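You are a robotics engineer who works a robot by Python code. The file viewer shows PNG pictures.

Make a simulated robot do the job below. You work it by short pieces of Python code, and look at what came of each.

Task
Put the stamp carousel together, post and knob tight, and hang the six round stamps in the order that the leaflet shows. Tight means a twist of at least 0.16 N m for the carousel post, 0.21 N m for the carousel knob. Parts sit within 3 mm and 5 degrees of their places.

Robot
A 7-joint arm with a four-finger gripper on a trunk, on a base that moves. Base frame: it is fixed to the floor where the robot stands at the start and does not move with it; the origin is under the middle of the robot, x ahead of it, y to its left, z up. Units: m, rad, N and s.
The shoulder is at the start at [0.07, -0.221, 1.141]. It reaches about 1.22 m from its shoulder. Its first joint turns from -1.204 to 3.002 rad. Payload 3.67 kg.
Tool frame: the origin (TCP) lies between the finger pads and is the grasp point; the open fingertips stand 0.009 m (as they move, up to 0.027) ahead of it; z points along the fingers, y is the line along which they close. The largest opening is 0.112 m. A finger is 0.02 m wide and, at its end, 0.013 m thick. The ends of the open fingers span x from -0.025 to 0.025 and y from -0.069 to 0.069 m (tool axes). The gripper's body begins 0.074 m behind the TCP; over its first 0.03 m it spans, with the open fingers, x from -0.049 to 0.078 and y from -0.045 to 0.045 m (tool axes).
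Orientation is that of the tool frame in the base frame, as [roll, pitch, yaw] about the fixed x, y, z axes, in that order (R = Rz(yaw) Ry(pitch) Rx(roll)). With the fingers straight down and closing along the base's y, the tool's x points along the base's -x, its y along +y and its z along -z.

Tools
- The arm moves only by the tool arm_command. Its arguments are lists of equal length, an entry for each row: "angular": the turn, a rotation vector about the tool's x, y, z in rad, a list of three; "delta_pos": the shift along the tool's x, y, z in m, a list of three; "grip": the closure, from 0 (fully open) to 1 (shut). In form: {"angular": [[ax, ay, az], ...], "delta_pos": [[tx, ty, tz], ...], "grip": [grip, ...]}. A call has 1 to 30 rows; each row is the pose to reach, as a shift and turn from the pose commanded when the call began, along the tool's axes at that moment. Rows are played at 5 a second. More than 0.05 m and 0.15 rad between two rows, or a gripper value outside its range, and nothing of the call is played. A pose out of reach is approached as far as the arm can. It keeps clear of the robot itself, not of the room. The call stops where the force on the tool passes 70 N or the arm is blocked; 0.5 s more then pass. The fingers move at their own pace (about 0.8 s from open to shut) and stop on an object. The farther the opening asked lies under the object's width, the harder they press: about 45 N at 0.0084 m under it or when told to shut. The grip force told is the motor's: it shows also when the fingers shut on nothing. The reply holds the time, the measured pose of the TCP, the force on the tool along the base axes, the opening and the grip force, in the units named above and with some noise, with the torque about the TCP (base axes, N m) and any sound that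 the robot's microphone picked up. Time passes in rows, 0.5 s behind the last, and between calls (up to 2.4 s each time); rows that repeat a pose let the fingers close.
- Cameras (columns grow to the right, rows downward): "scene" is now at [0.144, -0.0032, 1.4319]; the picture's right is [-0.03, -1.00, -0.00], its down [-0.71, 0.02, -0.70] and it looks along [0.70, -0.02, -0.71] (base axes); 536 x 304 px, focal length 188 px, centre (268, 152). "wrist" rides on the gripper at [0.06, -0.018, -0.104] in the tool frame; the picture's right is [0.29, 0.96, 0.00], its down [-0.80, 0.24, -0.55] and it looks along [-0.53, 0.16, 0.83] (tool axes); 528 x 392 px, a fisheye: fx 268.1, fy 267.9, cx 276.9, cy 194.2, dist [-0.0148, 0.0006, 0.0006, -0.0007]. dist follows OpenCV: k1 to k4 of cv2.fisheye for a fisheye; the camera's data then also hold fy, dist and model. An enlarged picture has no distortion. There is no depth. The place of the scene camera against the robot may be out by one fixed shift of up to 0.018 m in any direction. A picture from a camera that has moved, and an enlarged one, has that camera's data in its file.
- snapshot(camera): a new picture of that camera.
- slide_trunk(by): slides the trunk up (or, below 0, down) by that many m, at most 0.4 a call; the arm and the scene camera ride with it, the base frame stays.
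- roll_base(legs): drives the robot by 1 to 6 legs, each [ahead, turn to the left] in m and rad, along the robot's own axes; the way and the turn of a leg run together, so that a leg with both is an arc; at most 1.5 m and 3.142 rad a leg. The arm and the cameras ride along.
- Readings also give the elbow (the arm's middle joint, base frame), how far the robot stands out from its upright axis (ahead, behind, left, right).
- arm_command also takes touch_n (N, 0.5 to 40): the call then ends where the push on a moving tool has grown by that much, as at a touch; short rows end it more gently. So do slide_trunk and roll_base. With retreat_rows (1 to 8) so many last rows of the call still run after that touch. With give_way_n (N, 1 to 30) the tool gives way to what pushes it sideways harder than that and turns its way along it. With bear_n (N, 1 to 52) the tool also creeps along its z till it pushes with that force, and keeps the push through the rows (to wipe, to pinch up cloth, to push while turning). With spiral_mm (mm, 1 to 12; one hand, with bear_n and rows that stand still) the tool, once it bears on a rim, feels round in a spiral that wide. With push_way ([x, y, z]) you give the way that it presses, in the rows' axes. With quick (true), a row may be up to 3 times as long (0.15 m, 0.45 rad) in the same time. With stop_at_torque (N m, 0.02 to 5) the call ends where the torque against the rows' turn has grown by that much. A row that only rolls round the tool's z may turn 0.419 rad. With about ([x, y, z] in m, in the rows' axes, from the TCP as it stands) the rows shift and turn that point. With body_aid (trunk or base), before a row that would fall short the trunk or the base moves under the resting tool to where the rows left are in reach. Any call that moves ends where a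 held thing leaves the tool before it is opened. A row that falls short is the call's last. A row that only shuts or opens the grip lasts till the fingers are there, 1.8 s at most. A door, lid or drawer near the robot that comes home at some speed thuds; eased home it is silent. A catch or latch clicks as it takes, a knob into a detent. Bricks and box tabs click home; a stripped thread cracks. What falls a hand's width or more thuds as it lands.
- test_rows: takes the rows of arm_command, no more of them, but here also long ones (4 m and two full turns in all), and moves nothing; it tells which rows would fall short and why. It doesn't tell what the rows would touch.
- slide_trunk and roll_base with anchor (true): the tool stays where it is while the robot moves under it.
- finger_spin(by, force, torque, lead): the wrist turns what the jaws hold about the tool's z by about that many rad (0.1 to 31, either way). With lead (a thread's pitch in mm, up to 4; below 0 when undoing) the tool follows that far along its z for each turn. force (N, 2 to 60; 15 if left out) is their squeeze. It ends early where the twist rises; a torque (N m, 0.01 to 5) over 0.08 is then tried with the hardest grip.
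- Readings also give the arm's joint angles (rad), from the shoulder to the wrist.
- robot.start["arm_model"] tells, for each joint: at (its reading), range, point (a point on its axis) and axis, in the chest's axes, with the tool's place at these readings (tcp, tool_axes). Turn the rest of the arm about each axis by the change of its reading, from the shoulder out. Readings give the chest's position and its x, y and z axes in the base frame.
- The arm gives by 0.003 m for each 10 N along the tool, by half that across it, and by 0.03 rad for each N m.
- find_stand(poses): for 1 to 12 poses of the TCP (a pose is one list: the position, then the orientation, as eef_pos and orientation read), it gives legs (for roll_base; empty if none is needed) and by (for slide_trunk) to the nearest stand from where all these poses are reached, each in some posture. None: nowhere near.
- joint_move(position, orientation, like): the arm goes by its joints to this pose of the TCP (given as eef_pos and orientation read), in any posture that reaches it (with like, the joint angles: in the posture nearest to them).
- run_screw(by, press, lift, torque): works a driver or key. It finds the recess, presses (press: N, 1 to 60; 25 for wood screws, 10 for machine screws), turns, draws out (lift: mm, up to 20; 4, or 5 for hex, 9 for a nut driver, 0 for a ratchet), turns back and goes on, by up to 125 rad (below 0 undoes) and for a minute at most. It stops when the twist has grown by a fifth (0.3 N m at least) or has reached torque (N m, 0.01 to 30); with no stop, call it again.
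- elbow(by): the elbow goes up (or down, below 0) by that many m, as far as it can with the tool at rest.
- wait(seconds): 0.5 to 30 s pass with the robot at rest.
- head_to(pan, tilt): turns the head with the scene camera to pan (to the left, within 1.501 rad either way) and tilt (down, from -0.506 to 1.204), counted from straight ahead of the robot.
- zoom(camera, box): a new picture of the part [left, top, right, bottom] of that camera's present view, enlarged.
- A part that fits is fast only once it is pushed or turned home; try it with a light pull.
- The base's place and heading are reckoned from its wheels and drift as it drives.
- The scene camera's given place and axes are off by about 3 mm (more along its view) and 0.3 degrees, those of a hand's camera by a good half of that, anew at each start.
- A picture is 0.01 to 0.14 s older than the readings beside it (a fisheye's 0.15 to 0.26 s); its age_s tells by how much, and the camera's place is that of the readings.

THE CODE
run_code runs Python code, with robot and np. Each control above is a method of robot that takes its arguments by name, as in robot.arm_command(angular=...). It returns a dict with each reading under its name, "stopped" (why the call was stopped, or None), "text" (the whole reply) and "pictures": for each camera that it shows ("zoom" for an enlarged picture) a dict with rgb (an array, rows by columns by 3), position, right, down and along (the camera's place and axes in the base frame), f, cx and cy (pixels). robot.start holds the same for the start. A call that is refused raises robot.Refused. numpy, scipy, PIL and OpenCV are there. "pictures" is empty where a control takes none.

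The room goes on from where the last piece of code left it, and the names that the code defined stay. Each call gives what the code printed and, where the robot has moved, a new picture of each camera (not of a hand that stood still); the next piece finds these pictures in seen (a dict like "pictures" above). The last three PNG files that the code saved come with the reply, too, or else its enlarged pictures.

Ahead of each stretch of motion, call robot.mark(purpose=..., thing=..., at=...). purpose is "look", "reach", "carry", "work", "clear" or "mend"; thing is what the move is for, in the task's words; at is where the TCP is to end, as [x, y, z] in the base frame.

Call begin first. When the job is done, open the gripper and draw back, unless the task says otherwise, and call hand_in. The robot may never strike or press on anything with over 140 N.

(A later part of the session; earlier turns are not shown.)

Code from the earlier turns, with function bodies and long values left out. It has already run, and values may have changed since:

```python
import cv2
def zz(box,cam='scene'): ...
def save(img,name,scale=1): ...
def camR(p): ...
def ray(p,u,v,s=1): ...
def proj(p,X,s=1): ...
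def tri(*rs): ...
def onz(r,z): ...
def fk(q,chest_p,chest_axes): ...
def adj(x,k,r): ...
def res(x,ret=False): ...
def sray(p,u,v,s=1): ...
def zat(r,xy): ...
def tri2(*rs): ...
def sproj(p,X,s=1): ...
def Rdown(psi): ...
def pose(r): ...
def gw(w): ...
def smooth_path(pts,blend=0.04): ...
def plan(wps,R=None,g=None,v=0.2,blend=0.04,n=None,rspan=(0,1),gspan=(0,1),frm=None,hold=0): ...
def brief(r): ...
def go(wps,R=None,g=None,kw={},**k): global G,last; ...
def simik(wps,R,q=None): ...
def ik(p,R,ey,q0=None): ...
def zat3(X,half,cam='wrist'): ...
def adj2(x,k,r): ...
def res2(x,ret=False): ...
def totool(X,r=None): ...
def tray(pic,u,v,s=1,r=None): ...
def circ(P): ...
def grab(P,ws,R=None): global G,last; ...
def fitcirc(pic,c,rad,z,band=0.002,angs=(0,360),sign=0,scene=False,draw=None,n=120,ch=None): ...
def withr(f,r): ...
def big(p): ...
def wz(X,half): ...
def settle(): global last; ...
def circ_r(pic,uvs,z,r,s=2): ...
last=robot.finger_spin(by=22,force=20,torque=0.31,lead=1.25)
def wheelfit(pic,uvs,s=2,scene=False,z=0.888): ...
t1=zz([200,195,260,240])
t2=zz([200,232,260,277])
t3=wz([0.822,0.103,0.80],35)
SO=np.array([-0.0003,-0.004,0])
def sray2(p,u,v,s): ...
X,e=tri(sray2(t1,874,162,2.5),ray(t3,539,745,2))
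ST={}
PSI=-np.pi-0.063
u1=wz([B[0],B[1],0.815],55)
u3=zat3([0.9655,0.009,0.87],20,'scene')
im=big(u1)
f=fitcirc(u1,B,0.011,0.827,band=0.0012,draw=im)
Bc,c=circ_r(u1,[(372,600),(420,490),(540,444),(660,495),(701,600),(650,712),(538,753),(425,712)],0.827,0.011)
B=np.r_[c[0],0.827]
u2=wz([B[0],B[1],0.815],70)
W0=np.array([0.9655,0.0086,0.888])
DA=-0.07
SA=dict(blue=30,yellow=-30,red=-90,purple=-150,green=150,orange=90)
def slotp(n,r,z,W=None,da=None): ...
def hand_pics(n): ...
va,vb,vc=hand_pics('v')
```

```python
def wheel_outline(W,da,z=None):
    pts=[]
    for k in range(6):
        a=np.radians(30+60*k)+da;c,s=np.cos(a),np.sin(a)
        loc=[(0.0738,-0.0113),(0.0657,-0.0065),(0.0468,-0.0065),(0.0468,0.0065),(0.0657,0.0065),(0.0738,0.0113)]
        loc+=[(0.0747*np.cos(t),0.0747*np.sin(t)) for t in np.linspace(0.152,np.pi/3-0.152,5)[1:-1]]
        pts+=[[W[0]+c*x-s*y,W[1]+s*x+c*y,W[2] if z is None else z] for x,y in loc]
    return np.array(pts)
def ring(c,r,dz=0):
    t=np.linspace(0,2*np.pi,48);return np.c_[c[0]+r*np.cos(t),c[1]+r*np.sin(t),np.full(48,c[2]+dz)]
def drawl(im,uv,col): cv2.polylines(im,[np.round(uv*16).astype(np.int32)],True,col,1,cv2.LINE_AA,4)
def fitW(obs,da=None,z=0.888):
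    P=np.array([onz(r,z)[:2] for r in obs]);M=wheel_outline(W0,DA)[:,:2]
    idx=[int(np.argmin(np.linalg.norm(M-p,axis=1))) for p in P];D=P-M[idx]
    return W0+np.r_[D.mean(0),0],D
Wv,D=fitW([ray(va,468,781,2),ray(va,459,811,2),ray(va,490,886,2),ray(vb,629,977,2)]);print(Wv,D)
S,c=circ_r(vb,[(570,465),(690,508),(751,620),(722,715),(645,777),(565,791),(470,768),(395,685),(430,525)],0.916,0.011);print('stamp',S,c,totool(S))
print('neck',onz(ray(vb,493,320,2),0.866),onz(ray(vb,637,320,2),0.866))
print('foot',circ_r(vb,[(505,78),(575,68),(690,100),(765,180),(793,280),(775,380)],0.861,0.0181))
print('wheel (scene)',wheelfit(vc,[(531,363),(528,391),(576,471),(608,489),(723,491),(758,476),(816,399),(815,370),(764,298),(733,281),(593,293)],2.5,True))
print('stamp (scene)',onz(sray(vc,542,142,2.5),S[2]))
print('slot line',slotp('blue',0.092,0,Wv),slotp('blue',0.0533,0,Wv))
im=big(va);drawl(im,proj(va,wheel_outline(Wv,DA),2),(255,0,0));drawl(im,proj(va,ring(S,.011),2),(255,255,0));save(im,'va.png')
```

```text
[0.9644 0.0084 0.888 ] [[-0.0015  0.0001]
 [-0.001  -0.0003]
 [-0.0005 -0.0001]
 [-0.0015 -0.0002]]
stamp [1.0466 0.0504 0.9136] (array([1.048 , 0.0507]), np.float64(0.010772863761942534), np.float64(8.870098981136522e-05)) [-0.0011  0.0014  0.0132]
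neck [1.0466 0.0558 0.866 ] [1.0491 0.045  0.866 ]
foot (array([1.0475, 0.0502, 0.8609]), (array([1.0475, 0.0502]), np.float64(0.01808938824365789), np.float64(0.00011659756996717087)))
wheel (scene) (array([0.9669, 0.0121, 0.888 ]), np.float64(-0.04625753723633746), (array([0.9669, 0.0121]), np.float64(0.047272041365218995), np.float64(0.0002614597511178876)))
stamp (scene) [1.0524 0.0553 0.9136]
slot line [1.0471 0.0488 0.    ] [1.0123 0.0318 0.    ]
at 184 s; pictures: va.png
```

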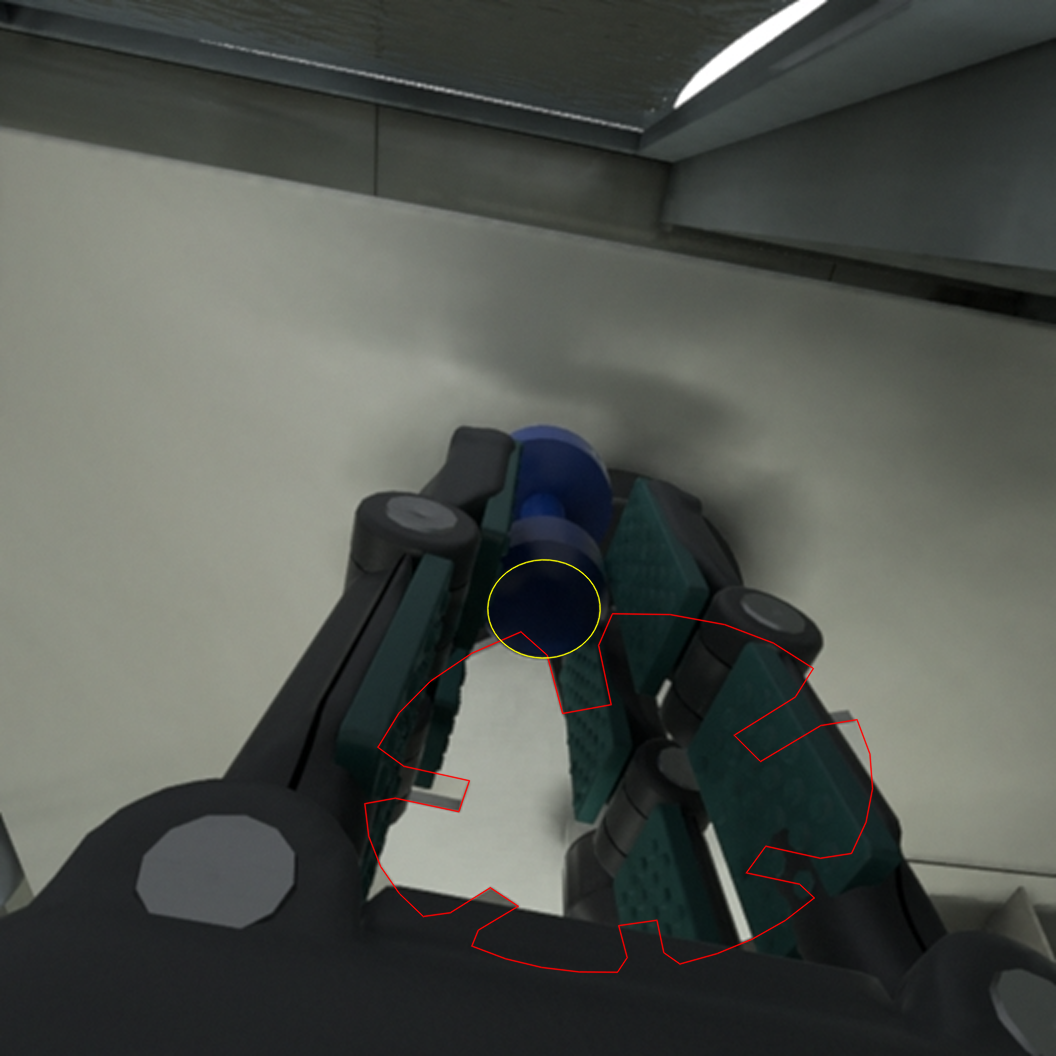

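```python
def insert(n,S,Wv,da=None,zf=0.917):
    off=pose(last)[0]-np.r_[S[:2],pose(last)[0][2]]
    return go([slotp(n,0.079,zf+0.007,Wv,da)+off,slotp(n,0.0533,zf+0.005,Wv,da)+off,slotp(n,0.0533,zf-0.004,Wv,da)+off],None,v=0.025,blend=[0.005,0.003],kw=dict(touch_n=3.5))
insert('blue',np.array([1.0477,0.0505]),Wv)
va,vb,vc=hand_pics('v')
```

```text
t 186.5 p [1.0131 0.0313 0.9175] tilt [-0.001   0.0007] psi 3.078 F [0.5, -0.7, 0.2] T [-0.03, -0.03, 0.0] w 0.0235 gf 25.7 
   elbow [0.8297, -0.3109, 1.4217] q [1.855, 0.23, 0.834, 1.613, 1.888, 0.916, 1.234] chest z 1.3025 STOP stopped in row 12: the force on the tool changed by as much as was asked; the commanded pose now lies on the row's line, as far along as the tool got
    {"joints allow a turn about the tool's z of": [2.269, -4.189], 'stopped in row 12': "the force on the tool changed by as much as was asked; the commanded pose now lies on the row's line, as far along as the tool got"}
at 187 s; pictures: scene, wrist, va.png, vb.png, vc.png
```

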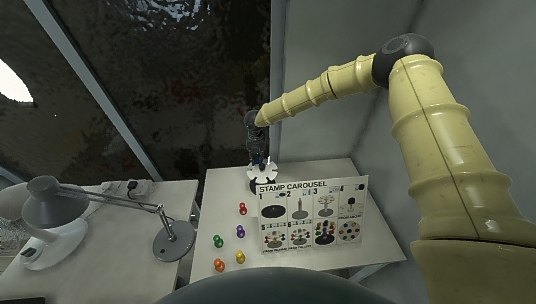

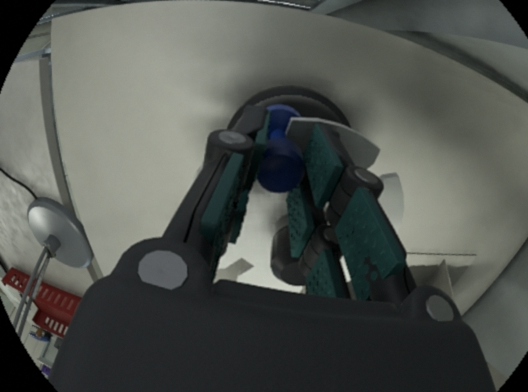

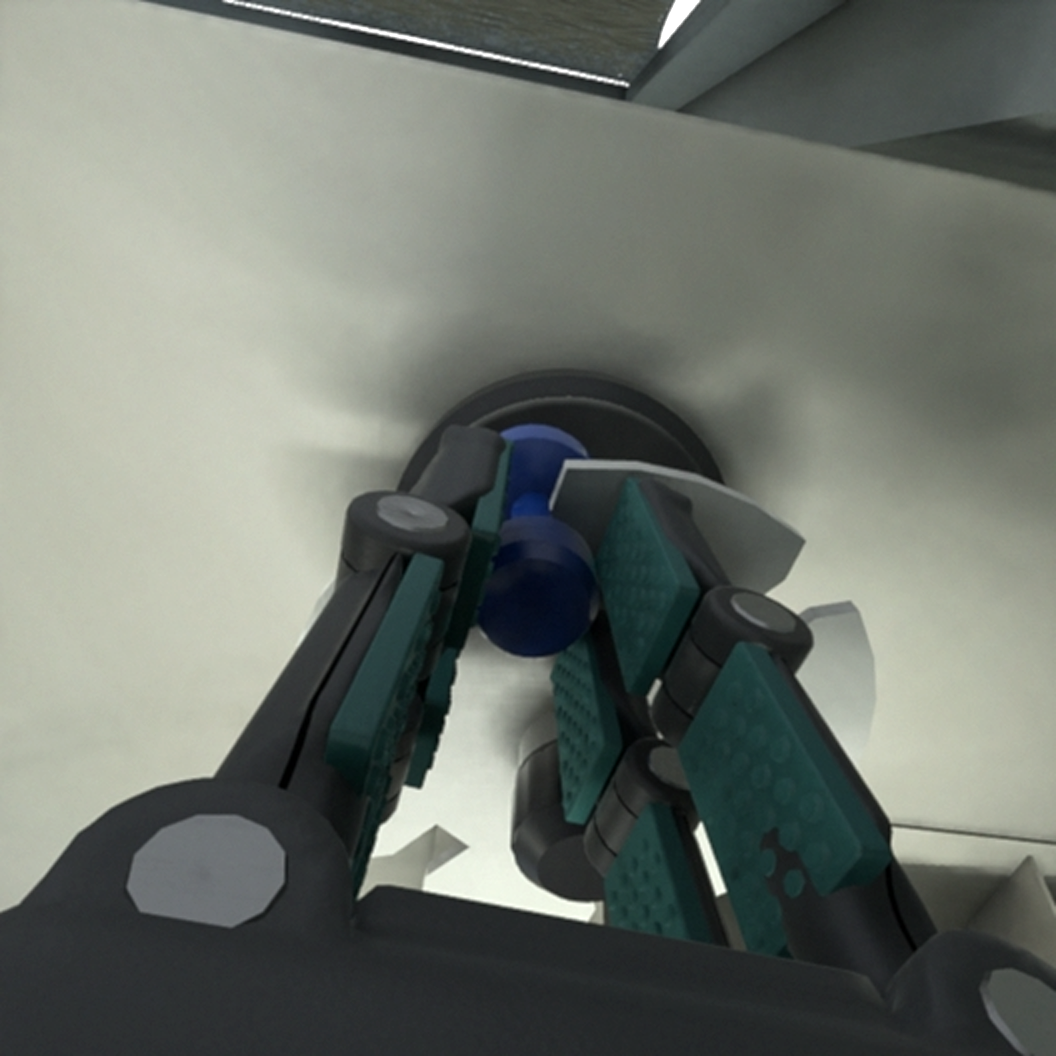

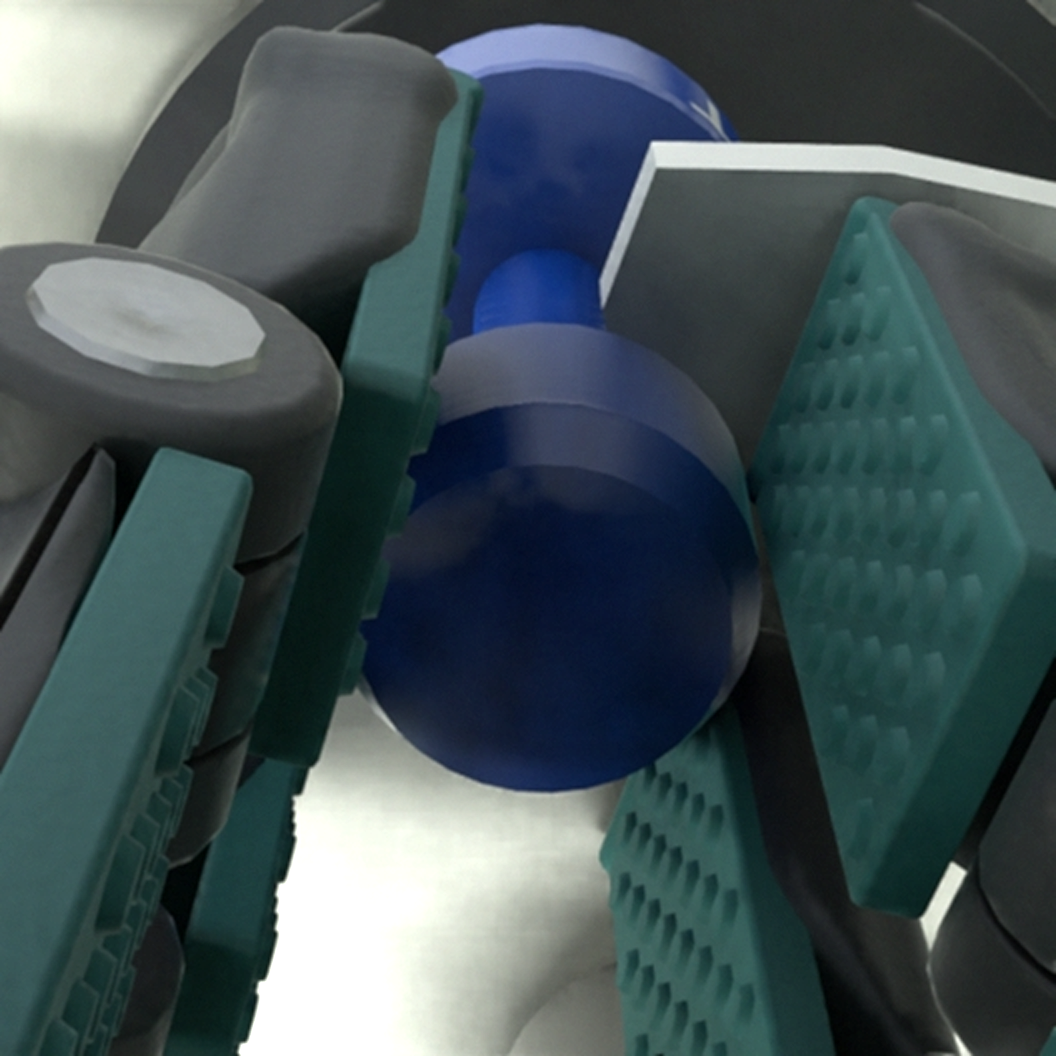

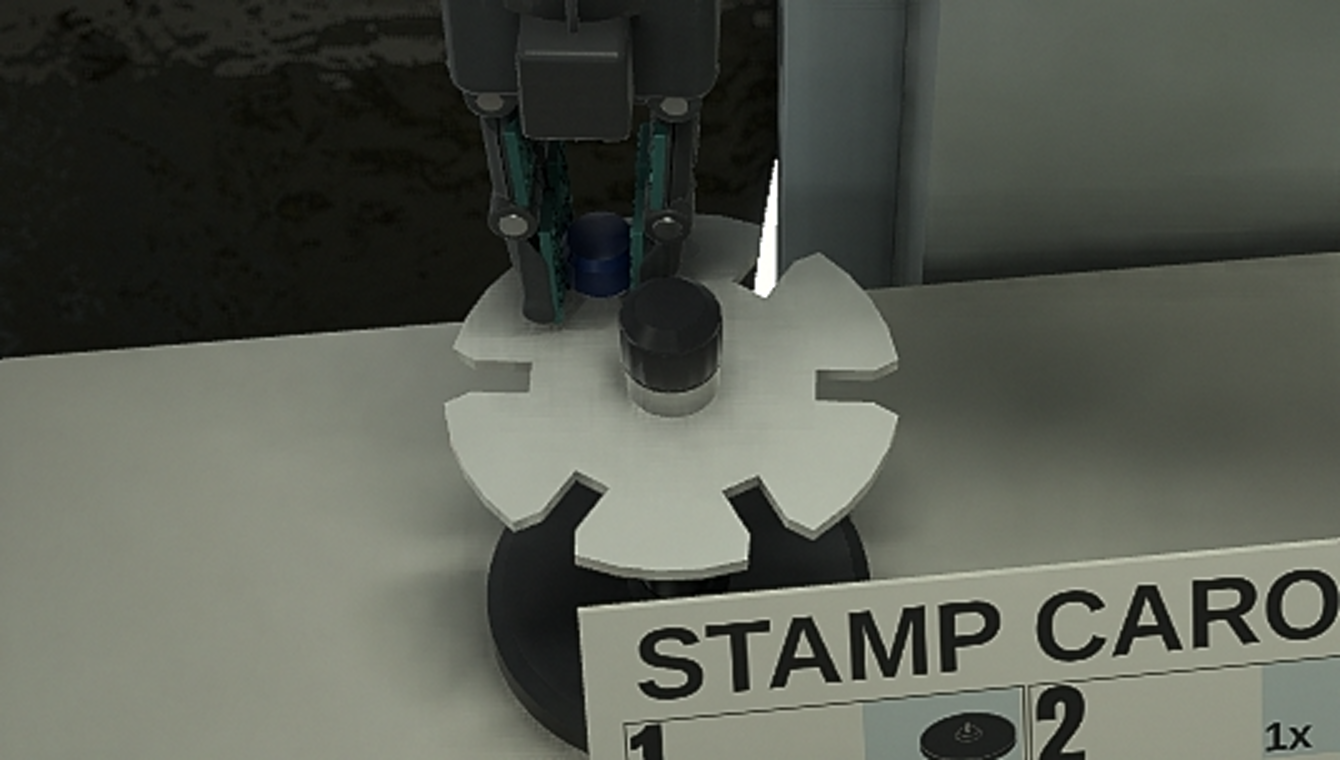

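```python
def inslot(n,S,Wv,da=None):
    a=np.radians(SA[n])+(DA if da is None else da);d=np.array(S[:2])-Wv[:2]
    return round(1000*(d@[np.cos(a),np.sin(a)]),1),round(1000*(d@[-np.sin(a),np.cos(a)]),1)
Wv,D=fitW([ray(va,436,824,2),ray(va,469,847,2),ray(vb,657,168,2),ray(vb,603,311,2),ray(va,806,542,2),ray(va,860,610,2)]);print(Wv,D)
S=circ([onz(ray(vb,*uv,2),0.9065) for uv in [(550,465),(670,508),(731,620),(702,715),(625,777),(545,791),(450,768),(375,685),(410,525)]]);print(S,inslot('blue',S[0],Wv))
assert abs(inslot('blue',S[0],Wv)[0]-53.3)<1.6
def release(n):
    robot.mark(purpose='clear',thing=n+' stamp',at=(pose(last)[0]+[0,0,0.05]).tolist());grab(None,[0.034])
def tostamp(n,via):
    B=ST[n]+[0.002,0.001,0];p=pose(last)[0]
    robot.mark(purpose='reach',thing=n+' stamp',at=[B[0],B[1],0.8375])
    go([[p[0],p[1],0.975]]+via+[[B[0],B[1],0.872]],Rdown(PSI),g=gw(0.048),v=0.22,blend=[0.02]+[0.05]*len(via),gspan=(0.3,0.7))
    settle();u=wz([B[0],B[1],0.815],55);save(big(u),'u1.png');return u
release('blue')
u1=tostamp('yellow',[[0.86,0.155,0.965],[0.70,0.145,0.925]])
u3=zat3([0.9655,0.009,0.87],20,'scene');save(u3['rgb'],'u3.png',2.5)
```

```text
[0.9647 0.0084 0.888 ] [[-0.0005 -0.0002]
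 [-0.0005 -0.0002]
 [-0.0009 -0.0005]
 [-0.0011 -0.0003]
 [-0.001   0.0003]
 [-0.0008 -0.0002]]
(array([1.013 , 0.0318]), np.float64(0.01084813701844709), np.float64(8.993041889716357e-05)) (np.float64(53.6), np.float64(-0.2))
t 187.1 p [1.012  0.0306 0.9161] tilt [-0.001   0.0007] psi 3.078 F [0.1, 0.0, 0.6] T [0.02, -0.03, 0.0] w 0.0337 gf 0.0 
   elbow [0.8285, -0.311, 1.4208] q [1.855, 0.23, 0.833, 1.616, 1.887, 0.916, 1.236] chest z 1.3026  
    {'mean force': [-0.38, -0.42, 0.83], "joints allow a turn about the tool's z of": [2.269, -4.189]}
t 190.5 p [0.6227 0.1    0.8711] tilt [ 0.0028 -0.0038] psi 3.077 F [-0.9, -0.1, 0.4] T [0.0, -0.02, -0.02] w 0.0475 gf 0.1 
   elbow [0.8186, -0.1297, 1.4652] q [1.95, -0.124, 0.771, 2.288, 1.283, 0.702, 2.452] chest z 1.3026  
    {"joints allow a turn about the tool's z of": [0.698, -1.222]}
t 191.0 p [0.6229 0.1003 0.8712] tilt [ 0.0028 -0.0038] psi 3.077 F [0.0, 0.4, -0.1] T [-0.02, -0.01, 0.0] w 0.0475 gf 0.0 
   elbow [0.8169, -0.1313, 1.4705] q [1.951, -0.124, 0.771, 2.288, 1.286, 0.702, 2.449] chest z 1.3026  
    {'mean force': [-0.28, 0.25, 0.18]}
at 191 s; pictures: scene, wrist, u1.png, u3.png
```

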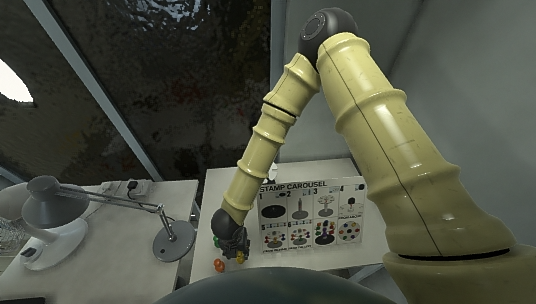

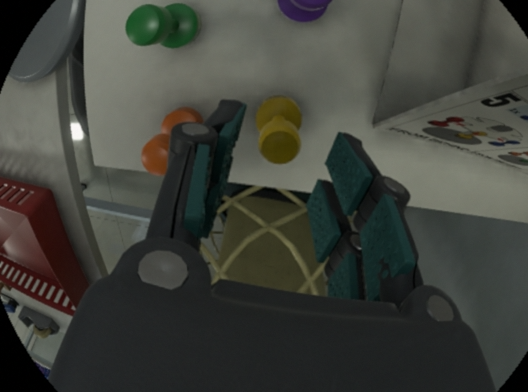

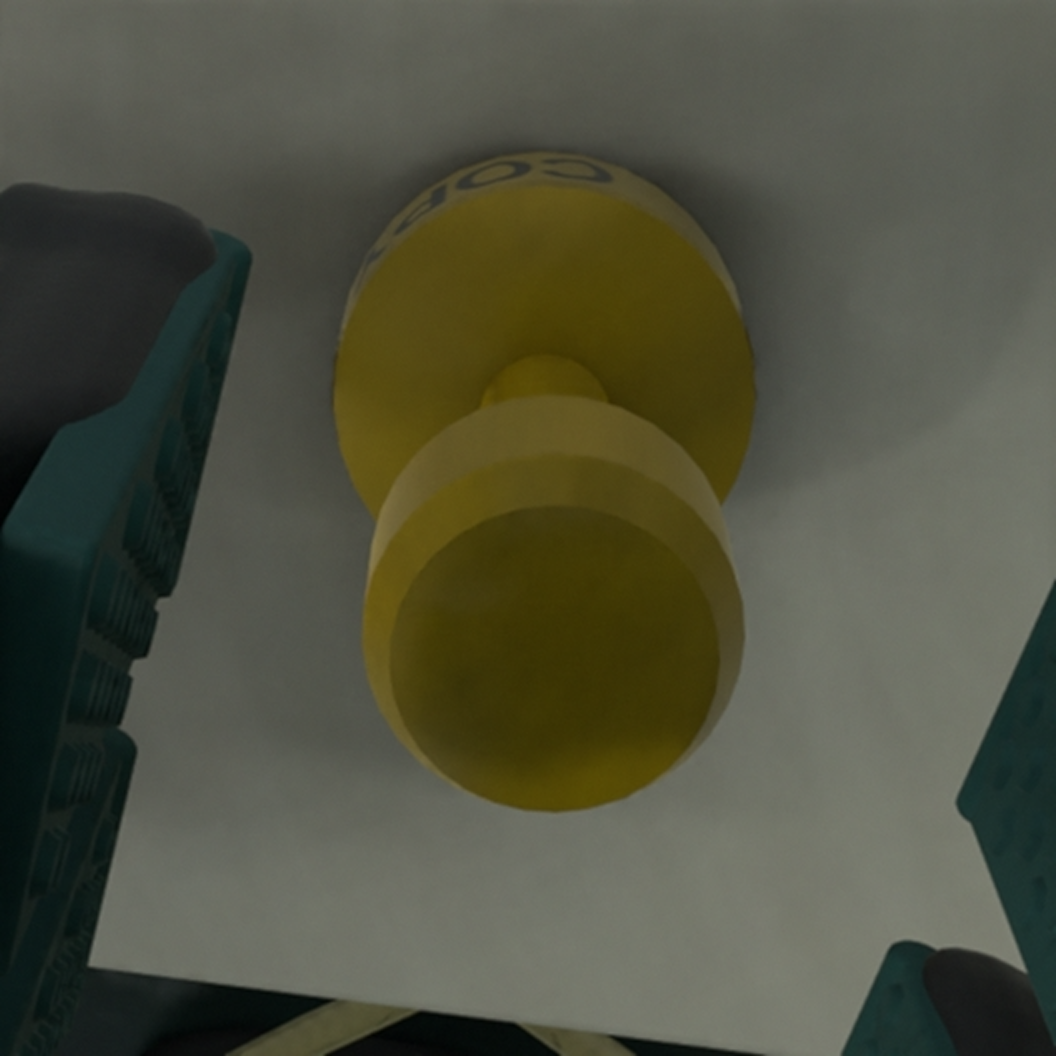

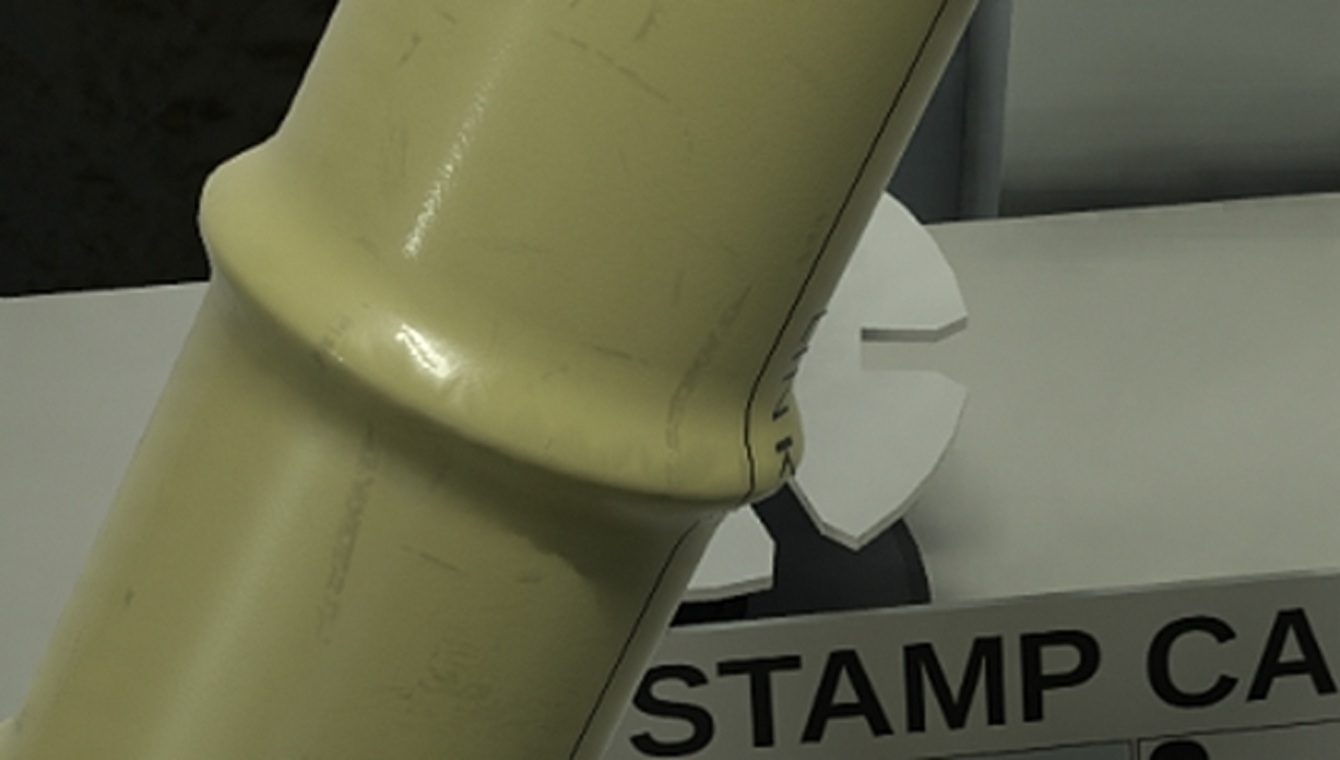

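```python
def pick(n,u,uvs):
    c=circ([onz(ray(u,*uv,2),0.827) for uv in uvs]);print(n,c);B=c[0]
    go([[B[0],B[1],0.862],[B[0],B[1],0.8375]],Rdown(PSI),g=gw(0.042),v=0.08,blend=0.005)
    grab(None,[0.033,0.018])
    assert 0.021<last['grip_width']<0.027
    robot.mark(purpose='carry',thing=n+' stamp',at=slotp(n,0.053,0.917).tolist())
W0=np.array([0.965,0.0084,0.888])
pick('yellow',u1,[(390,660),(440,549),(555,506),(672,552),(720,660),(668,772),(555,812),(440,770)])
p=pose(last)[0]
go([[p[0]+0.002,p[1]+0.005,0.935],[0.72,0.15,0.945],[0.99,0.145,0.945],[1.076,0.06,0.945],[1.076,-0.02,0.935],slotp('yellow',0.094,0.925)],Rdown(PSI),v=0.2,blend=[0.02,0.04,0.05,0.035,0.015])
settle()
va,vb,vc=hand_pics('v')
```

```text
yellow (array([0.6223, 0.0988]), np.float64(0.011013712990979408), np.float64(5.7679004278658904e-05))
t 192.0 p [0.623  0.0984 0.8373] tilt [-0.001  -0.0005] psi 3.081 F [0.1, 0.8, 0.0] T [-0.03, 0.0, -0.01] w 0.0418 gf 0.2 
   elbow [0.8255, -0.1295, 1.4331] q [1.883, -0.134, 0.731, 2.255, 1.21, 0.703, 2.478] chest z 1.3026  
    {"joints allow a turn about the tool's z of": [1.222, -1.047]}
t 193.0 p [0.6218 0.098  0.8368] tilt [ 0.001  -0.0007] psi 3.081 F [-0.4, 0.7, 0.3] T [0.03, -0.01, 0.01] w 0.024 gf 22.7 
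   elbow [0.8272, -0.1265, 1.4339] q [1.881, -0.134, 0.731, 2.257, 1.206, 0.707, 2.48] chest z 1.3026  
    {'mean force': [0.18, -0.14, 0.07], "joints allow a turn about the tool's z of": [1.222, -1.047]}
t 197.8 p [ 1.0449 -0.0438  0.9268] tilt [-0.001  -0.0005] psi 3.081 F [0.0, 0.5, -1.0] T [0.01, -0.01, -0.01] w 0.024 gf 22.6 
   elbow [0.8185, -0.3683, 1.4171] q [1.861, 0.34, 0.824, 1.593, 1.892, 0.942, 1.105] chest z 1.3026  
    {"joints allow a turn about the tool's z of": [2.443, -4.014]}
t 198.3 p [ 1.0451 -0.044   0.9265] tilt [-0.001  -0.0005] psi 3.081 F [-0.3, 0.4, 0.2] T [-0.02, 0.0, 0.0] w 0.024 gf 22.9 
   elbow [0.8148, -0.371, 1.4201] q [1.861, 0.34, 0.824, 1.593, 1.892, 0.942, 1.103] chest z 1.3026  
    {'mean force': [-0.02, 0.06, -0.66]}
at 198 s; pictures: scene, wrist, va.png, vb.png, vc.png
```

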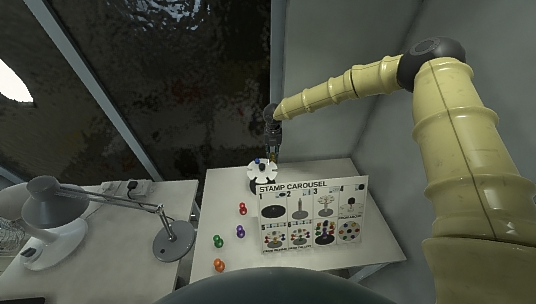

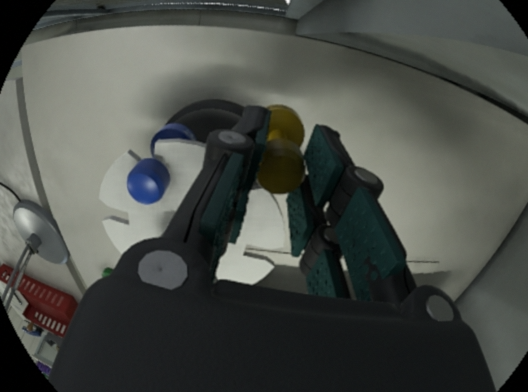

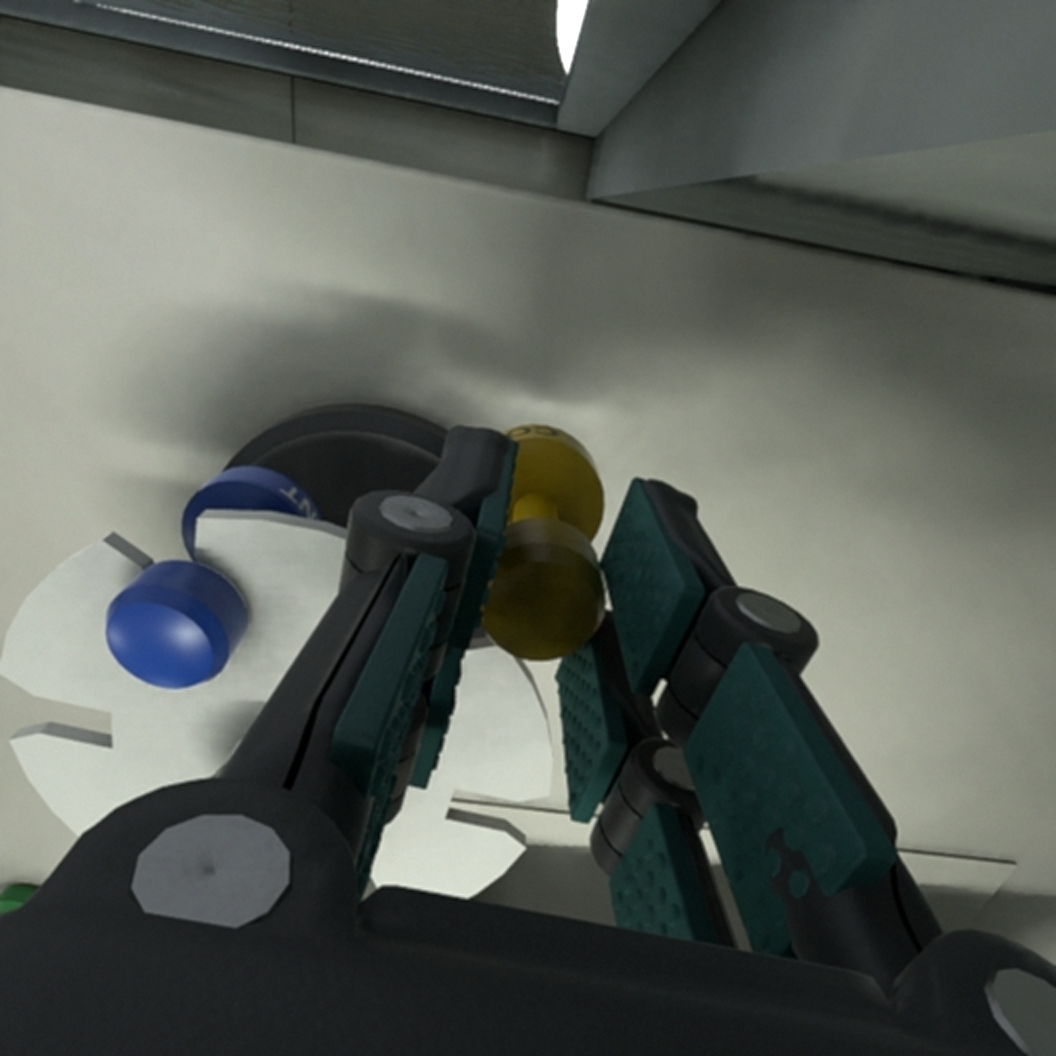

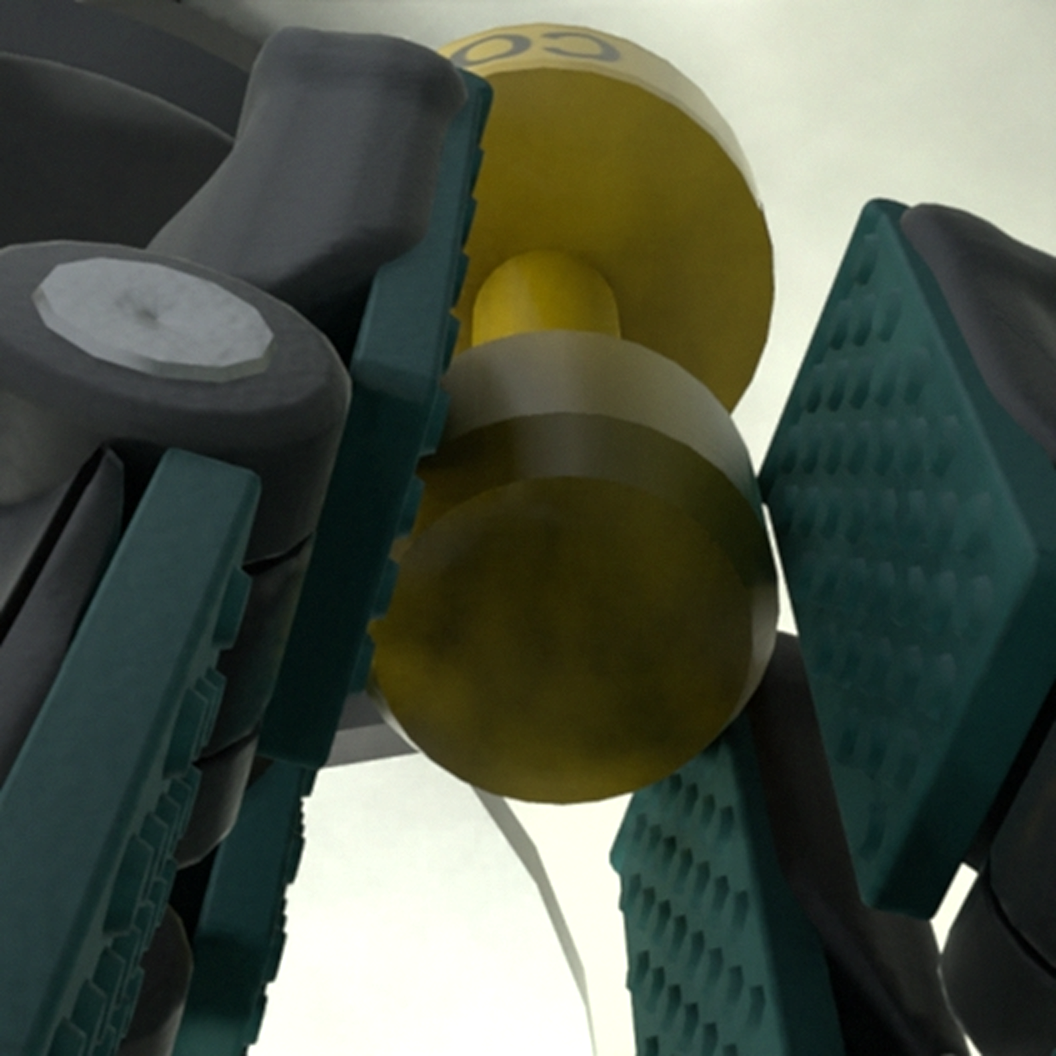

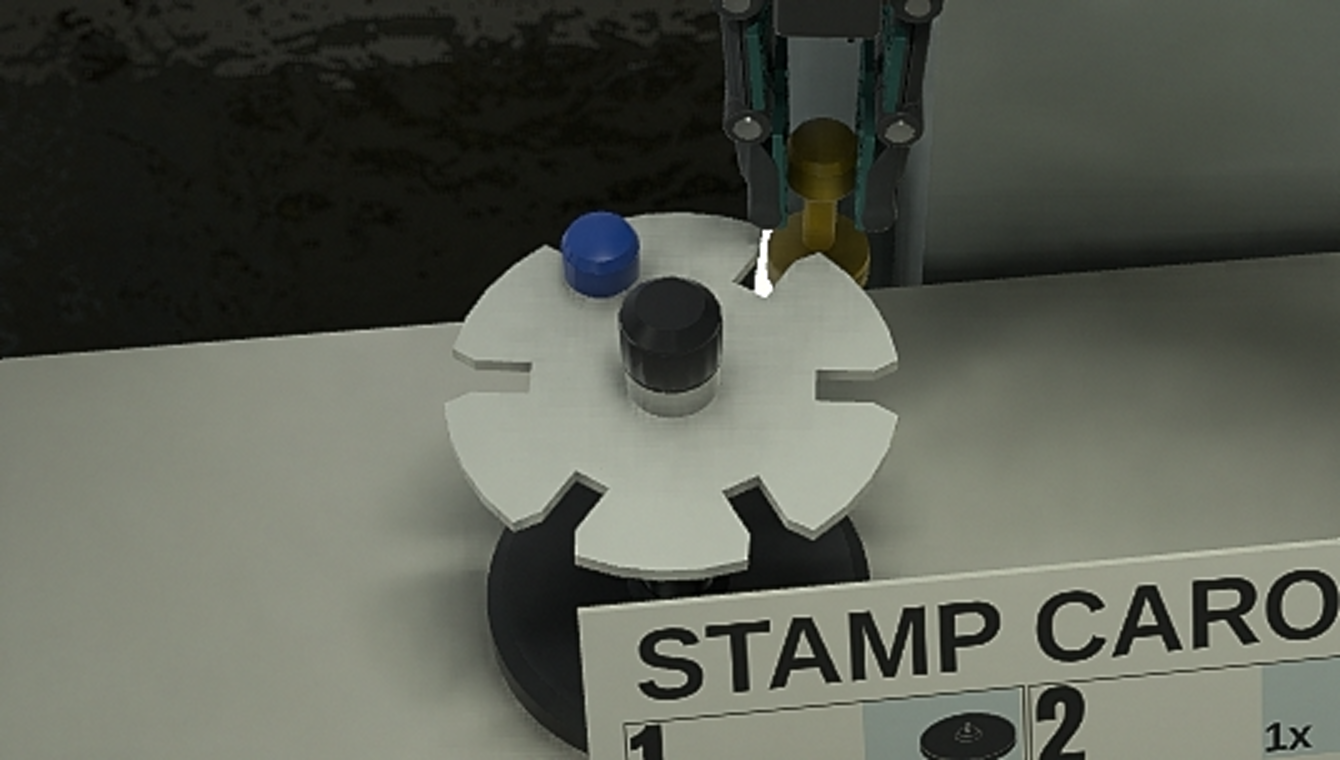

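```python
Wv,D=fitW([ray(va,*uv,2) for uv in [(112,748),(46,735),(9,741),(446,819),(507,832),(527,846),(453,790),(104,539),(197,517)]]);print(Wv,D.std(0))
Sb=circ([onz(ray(va,*uv,2),0.9065) for uv in [(107,630),(125,603),(160,597),(200,615),(215,650),(205,680),(172,688),(130,672)]]);print('blue',Sb,inslot('blue',Sb[0],Wv))
S=circ([onz(ray(vb,*uv,2),0.9165) for uv in [(565,476),(685,517),(751,630),(722,725),(645,789),(565,803),(465,778),(388,697),(425,535)]]);print(S,inslot('yellow',S[0],Wv))
F=circ([onz(ray(vb,*uv,2),0.8615) for uv in [(490,76),(555,68),(670,101),(745,180),(774,280),(755,380)]]);print(F,inslot('yellow',F[0],Wv))
insert('yellow',0.65*S[0]+0.35*F[0],Wv,zf=0.916)
va,vb,vc=hand_pics('v')
```

```text
[0.9639 0.0085 0.888 ] [0.0006 0.0006]
blue (array([1.0134, 0.0313]), np.float64(0.011602554983790904), np.float64(0.00042172884120390597)) (np.float64(54.5), np.float64(-1.2))
(array([ 1.0451, -0.0445]), np.float64(0.010880804053807185), np.float64(7.79303098636294e-05)) (np.float64(96.9), np.float64(1.5))
(array([ 1.0449, -0.0436]), np.float64(0.018057624335203738), np.float64(7.946678220989693e-05)) (np.float64(96.3), np.float64(2.1))
t 201.4 p [ 1.0084 -0.0202  0.9158] tilt [-0.001  -0.0005] psi 3.081 F [0.3, 0.8, 1.6] T [0.0, 0.04, 0.0] w 0.024 gf 22.5 
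   elbow [0.8156, -0.3543, 1.4255] q [1.871, 0.316, 0.81, 1.67, 1.855, 0.906, 1.204] chest z 1.3026 STOP stopped in row 13: the force on the tool changed by as much as was asked; the commanded pose now lies on the row's line, as far along as the tool got
    {"joints allow a turn about the tool's z of": [2.443, -4.189], 'stopped in row 13': "the force on the tool changed by as much as was asked; the commanded pose now lies on the row's line, as far along as the tool got"}
at 201 s; pictures: scene, wrist, va.png, vb.png, vc.png
```

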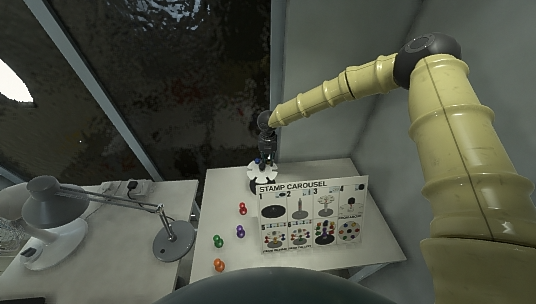

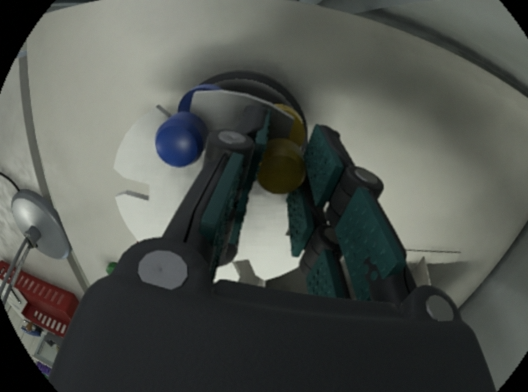

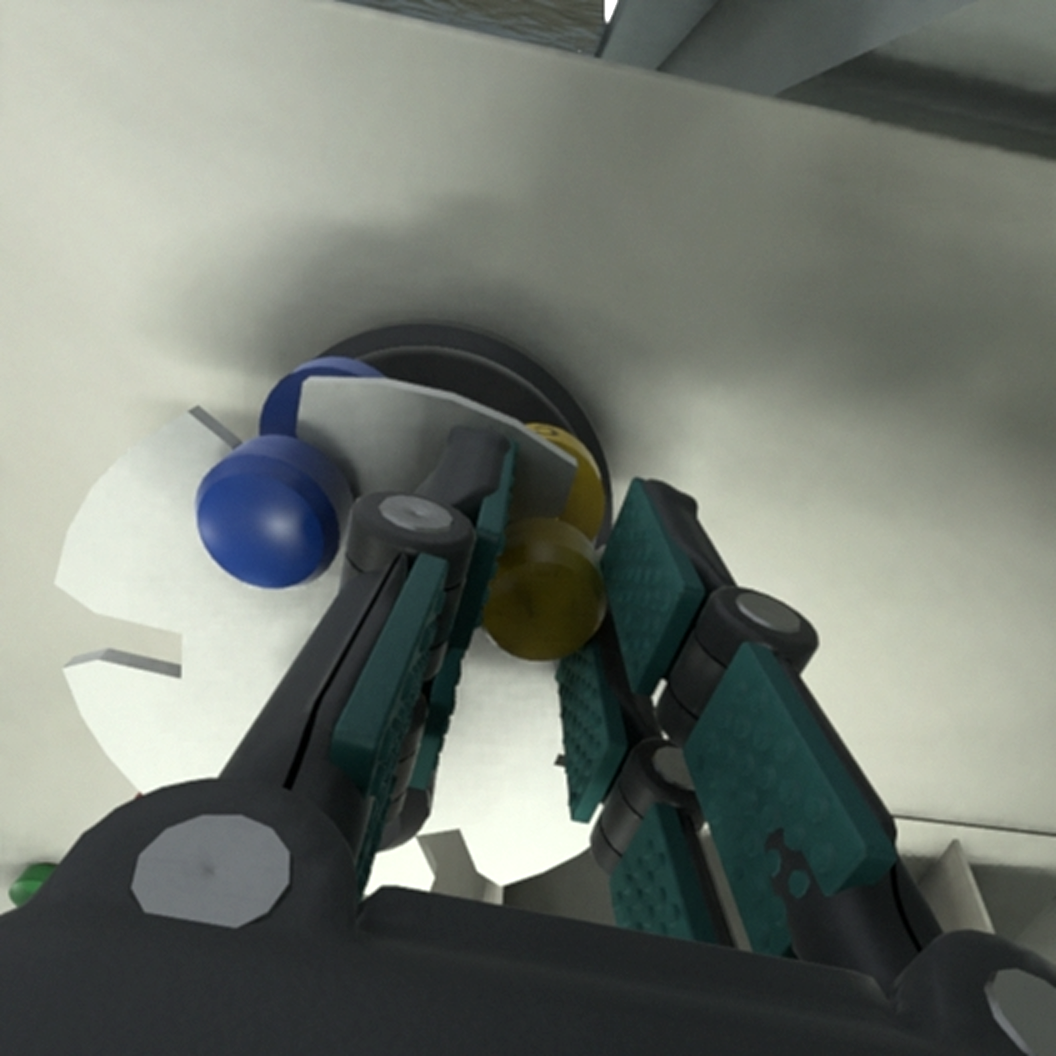

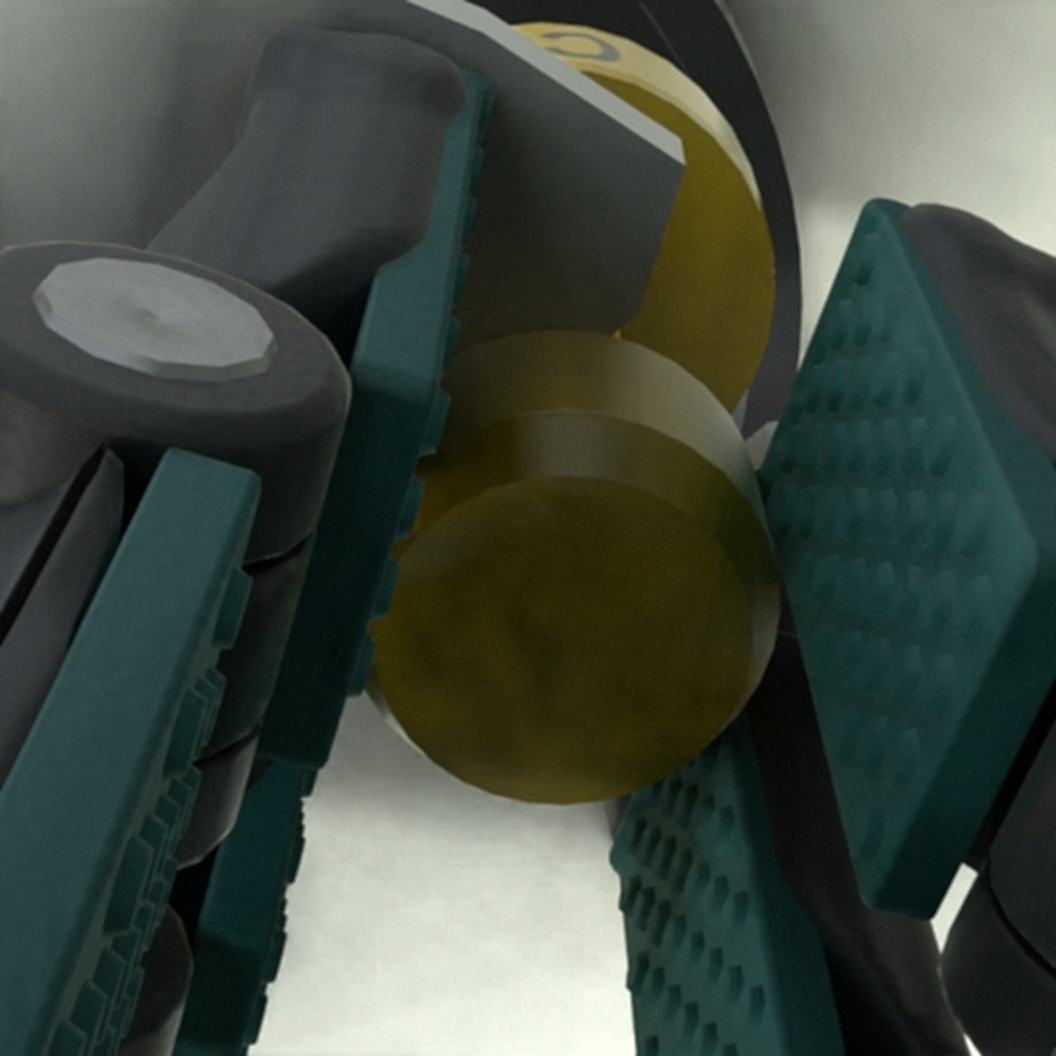

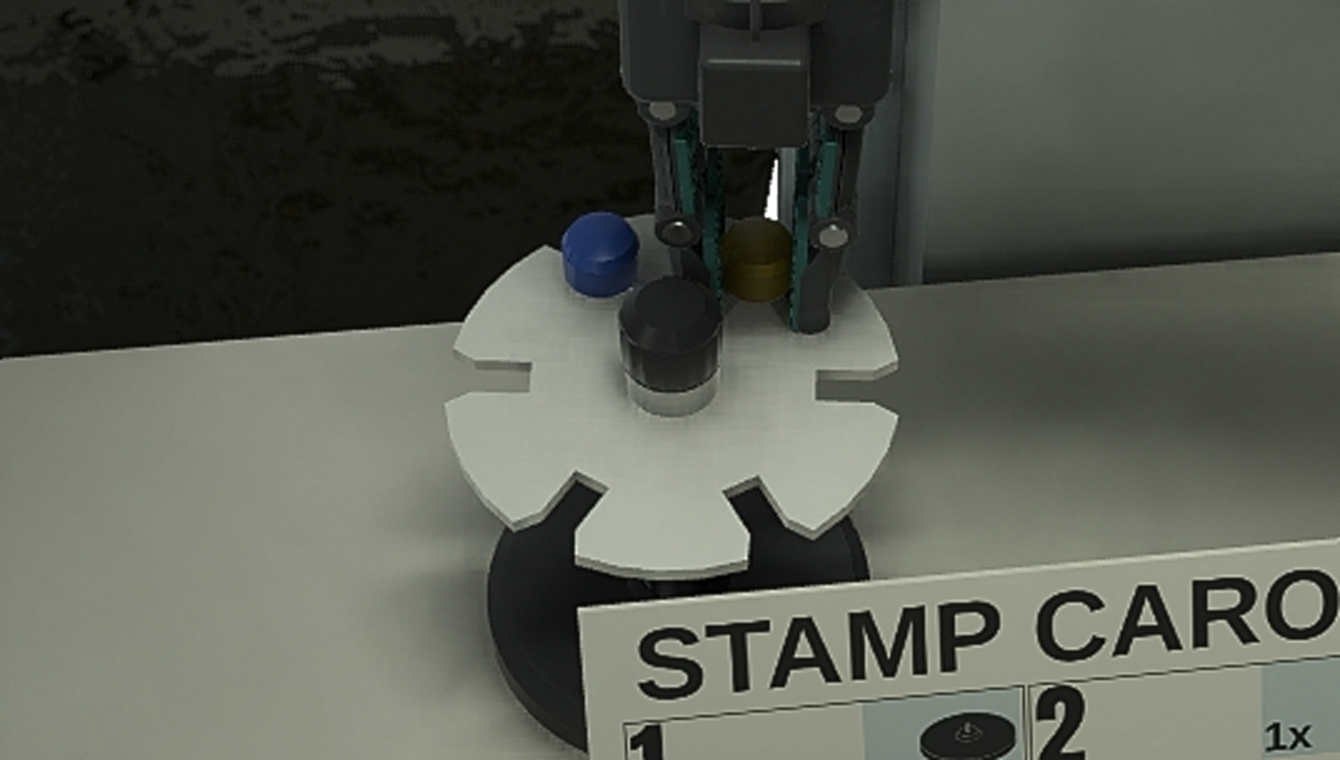

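```python
Wv,D=fitW([ray(va,*uv,2) for uv in [(182,678),(182,634),(101,659),(62,670),(188,410),(459,829),(417,835),(302,385)]]+[ray(vb,685,168,2),ray(vb,640,312,2)]);print(Wv,D.std(0))
S=circ([onz(ray(vb,*uv,2),0.9065) for uv in [(565,476),(685,517),(751,630),(722,725),(645,789),(565,803),(465,778),(388,697),(425,535)]]);print(S,inslot('yellow',S[0],Wv))
assert abs(inslot('yellow',S[0],Wv)[0]-53.3)<1.6
release('yellow')
ST['red']=np.array([0.820,0.100,0.827])
u1=tostamp('red',[[0.85,0.10,0.965]])
u3=zat3([0.88,0.05,0.92],36,'scene');save(u3['rgb'],'u3.png',2.5)
```

```text
[0.9648 0.0085 0.888 ] [0.0006 0.0005]
(array([ 1.0087, -0.0207]), np.float64(0.010864573911373373), np.float64(7.625963610776647e-05)) (np.float64(52.8), np.float64(0.4))
t 201.9 p [ 1.007  -0.0204  0.9161] tilt [-0.001  -0.0005] psi 3.081 F [-0.2, -0.3, 1.9] T [0.02, -0.01, 0.03] w 0.0335 gf 0.0 
   elbow [0.8171, -0.354, 1.4264] q [1.873, 0.316, 0.81, 1.674, 1.855, 0.904, 1.206] chest z 1.3026  
    {'mean force': [-0.04, -0.1, 1.29], "joints allow a turn about the tool's z of": [2.443, -4.189]}
t 204.7 p [0.8225 0.1009 0.8721] tilt [-0.0019  0.0017] psi 3.081 F [-0.4, -0.8, 1.2] T [-0.02, 0.01, -0.01] w 0.0471 gf 0.1 
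   elbow [0.832, -0.2296, 1.4433] q [1.895, 0.07, 0.775, 1.948, 1.649, 0.749, 1.768] chest z 1.3026  
    {"joints allow a turn about the tool's z of": [1.222, -4.712]}
t 205.2 p [0.8227 0.101  0.8721] tilt [-0.0019  0.0017] psi 3.081 F [-0.7, -0.1, 0.2] T [-0.03, 0.01, 0.0] w 0.0471 gf 0.1 
   elbow [0.832, -0.2296, 1.4433] q [1.895, 0.07, 0.775, 1.948, 1.649, 0.749, 1.766] chest z 1.3026  
    {'mean force': [-0.24, -0.06, 0.19]}
at 205 s; pictures: scene, wrist, u1.png, u3.png
```

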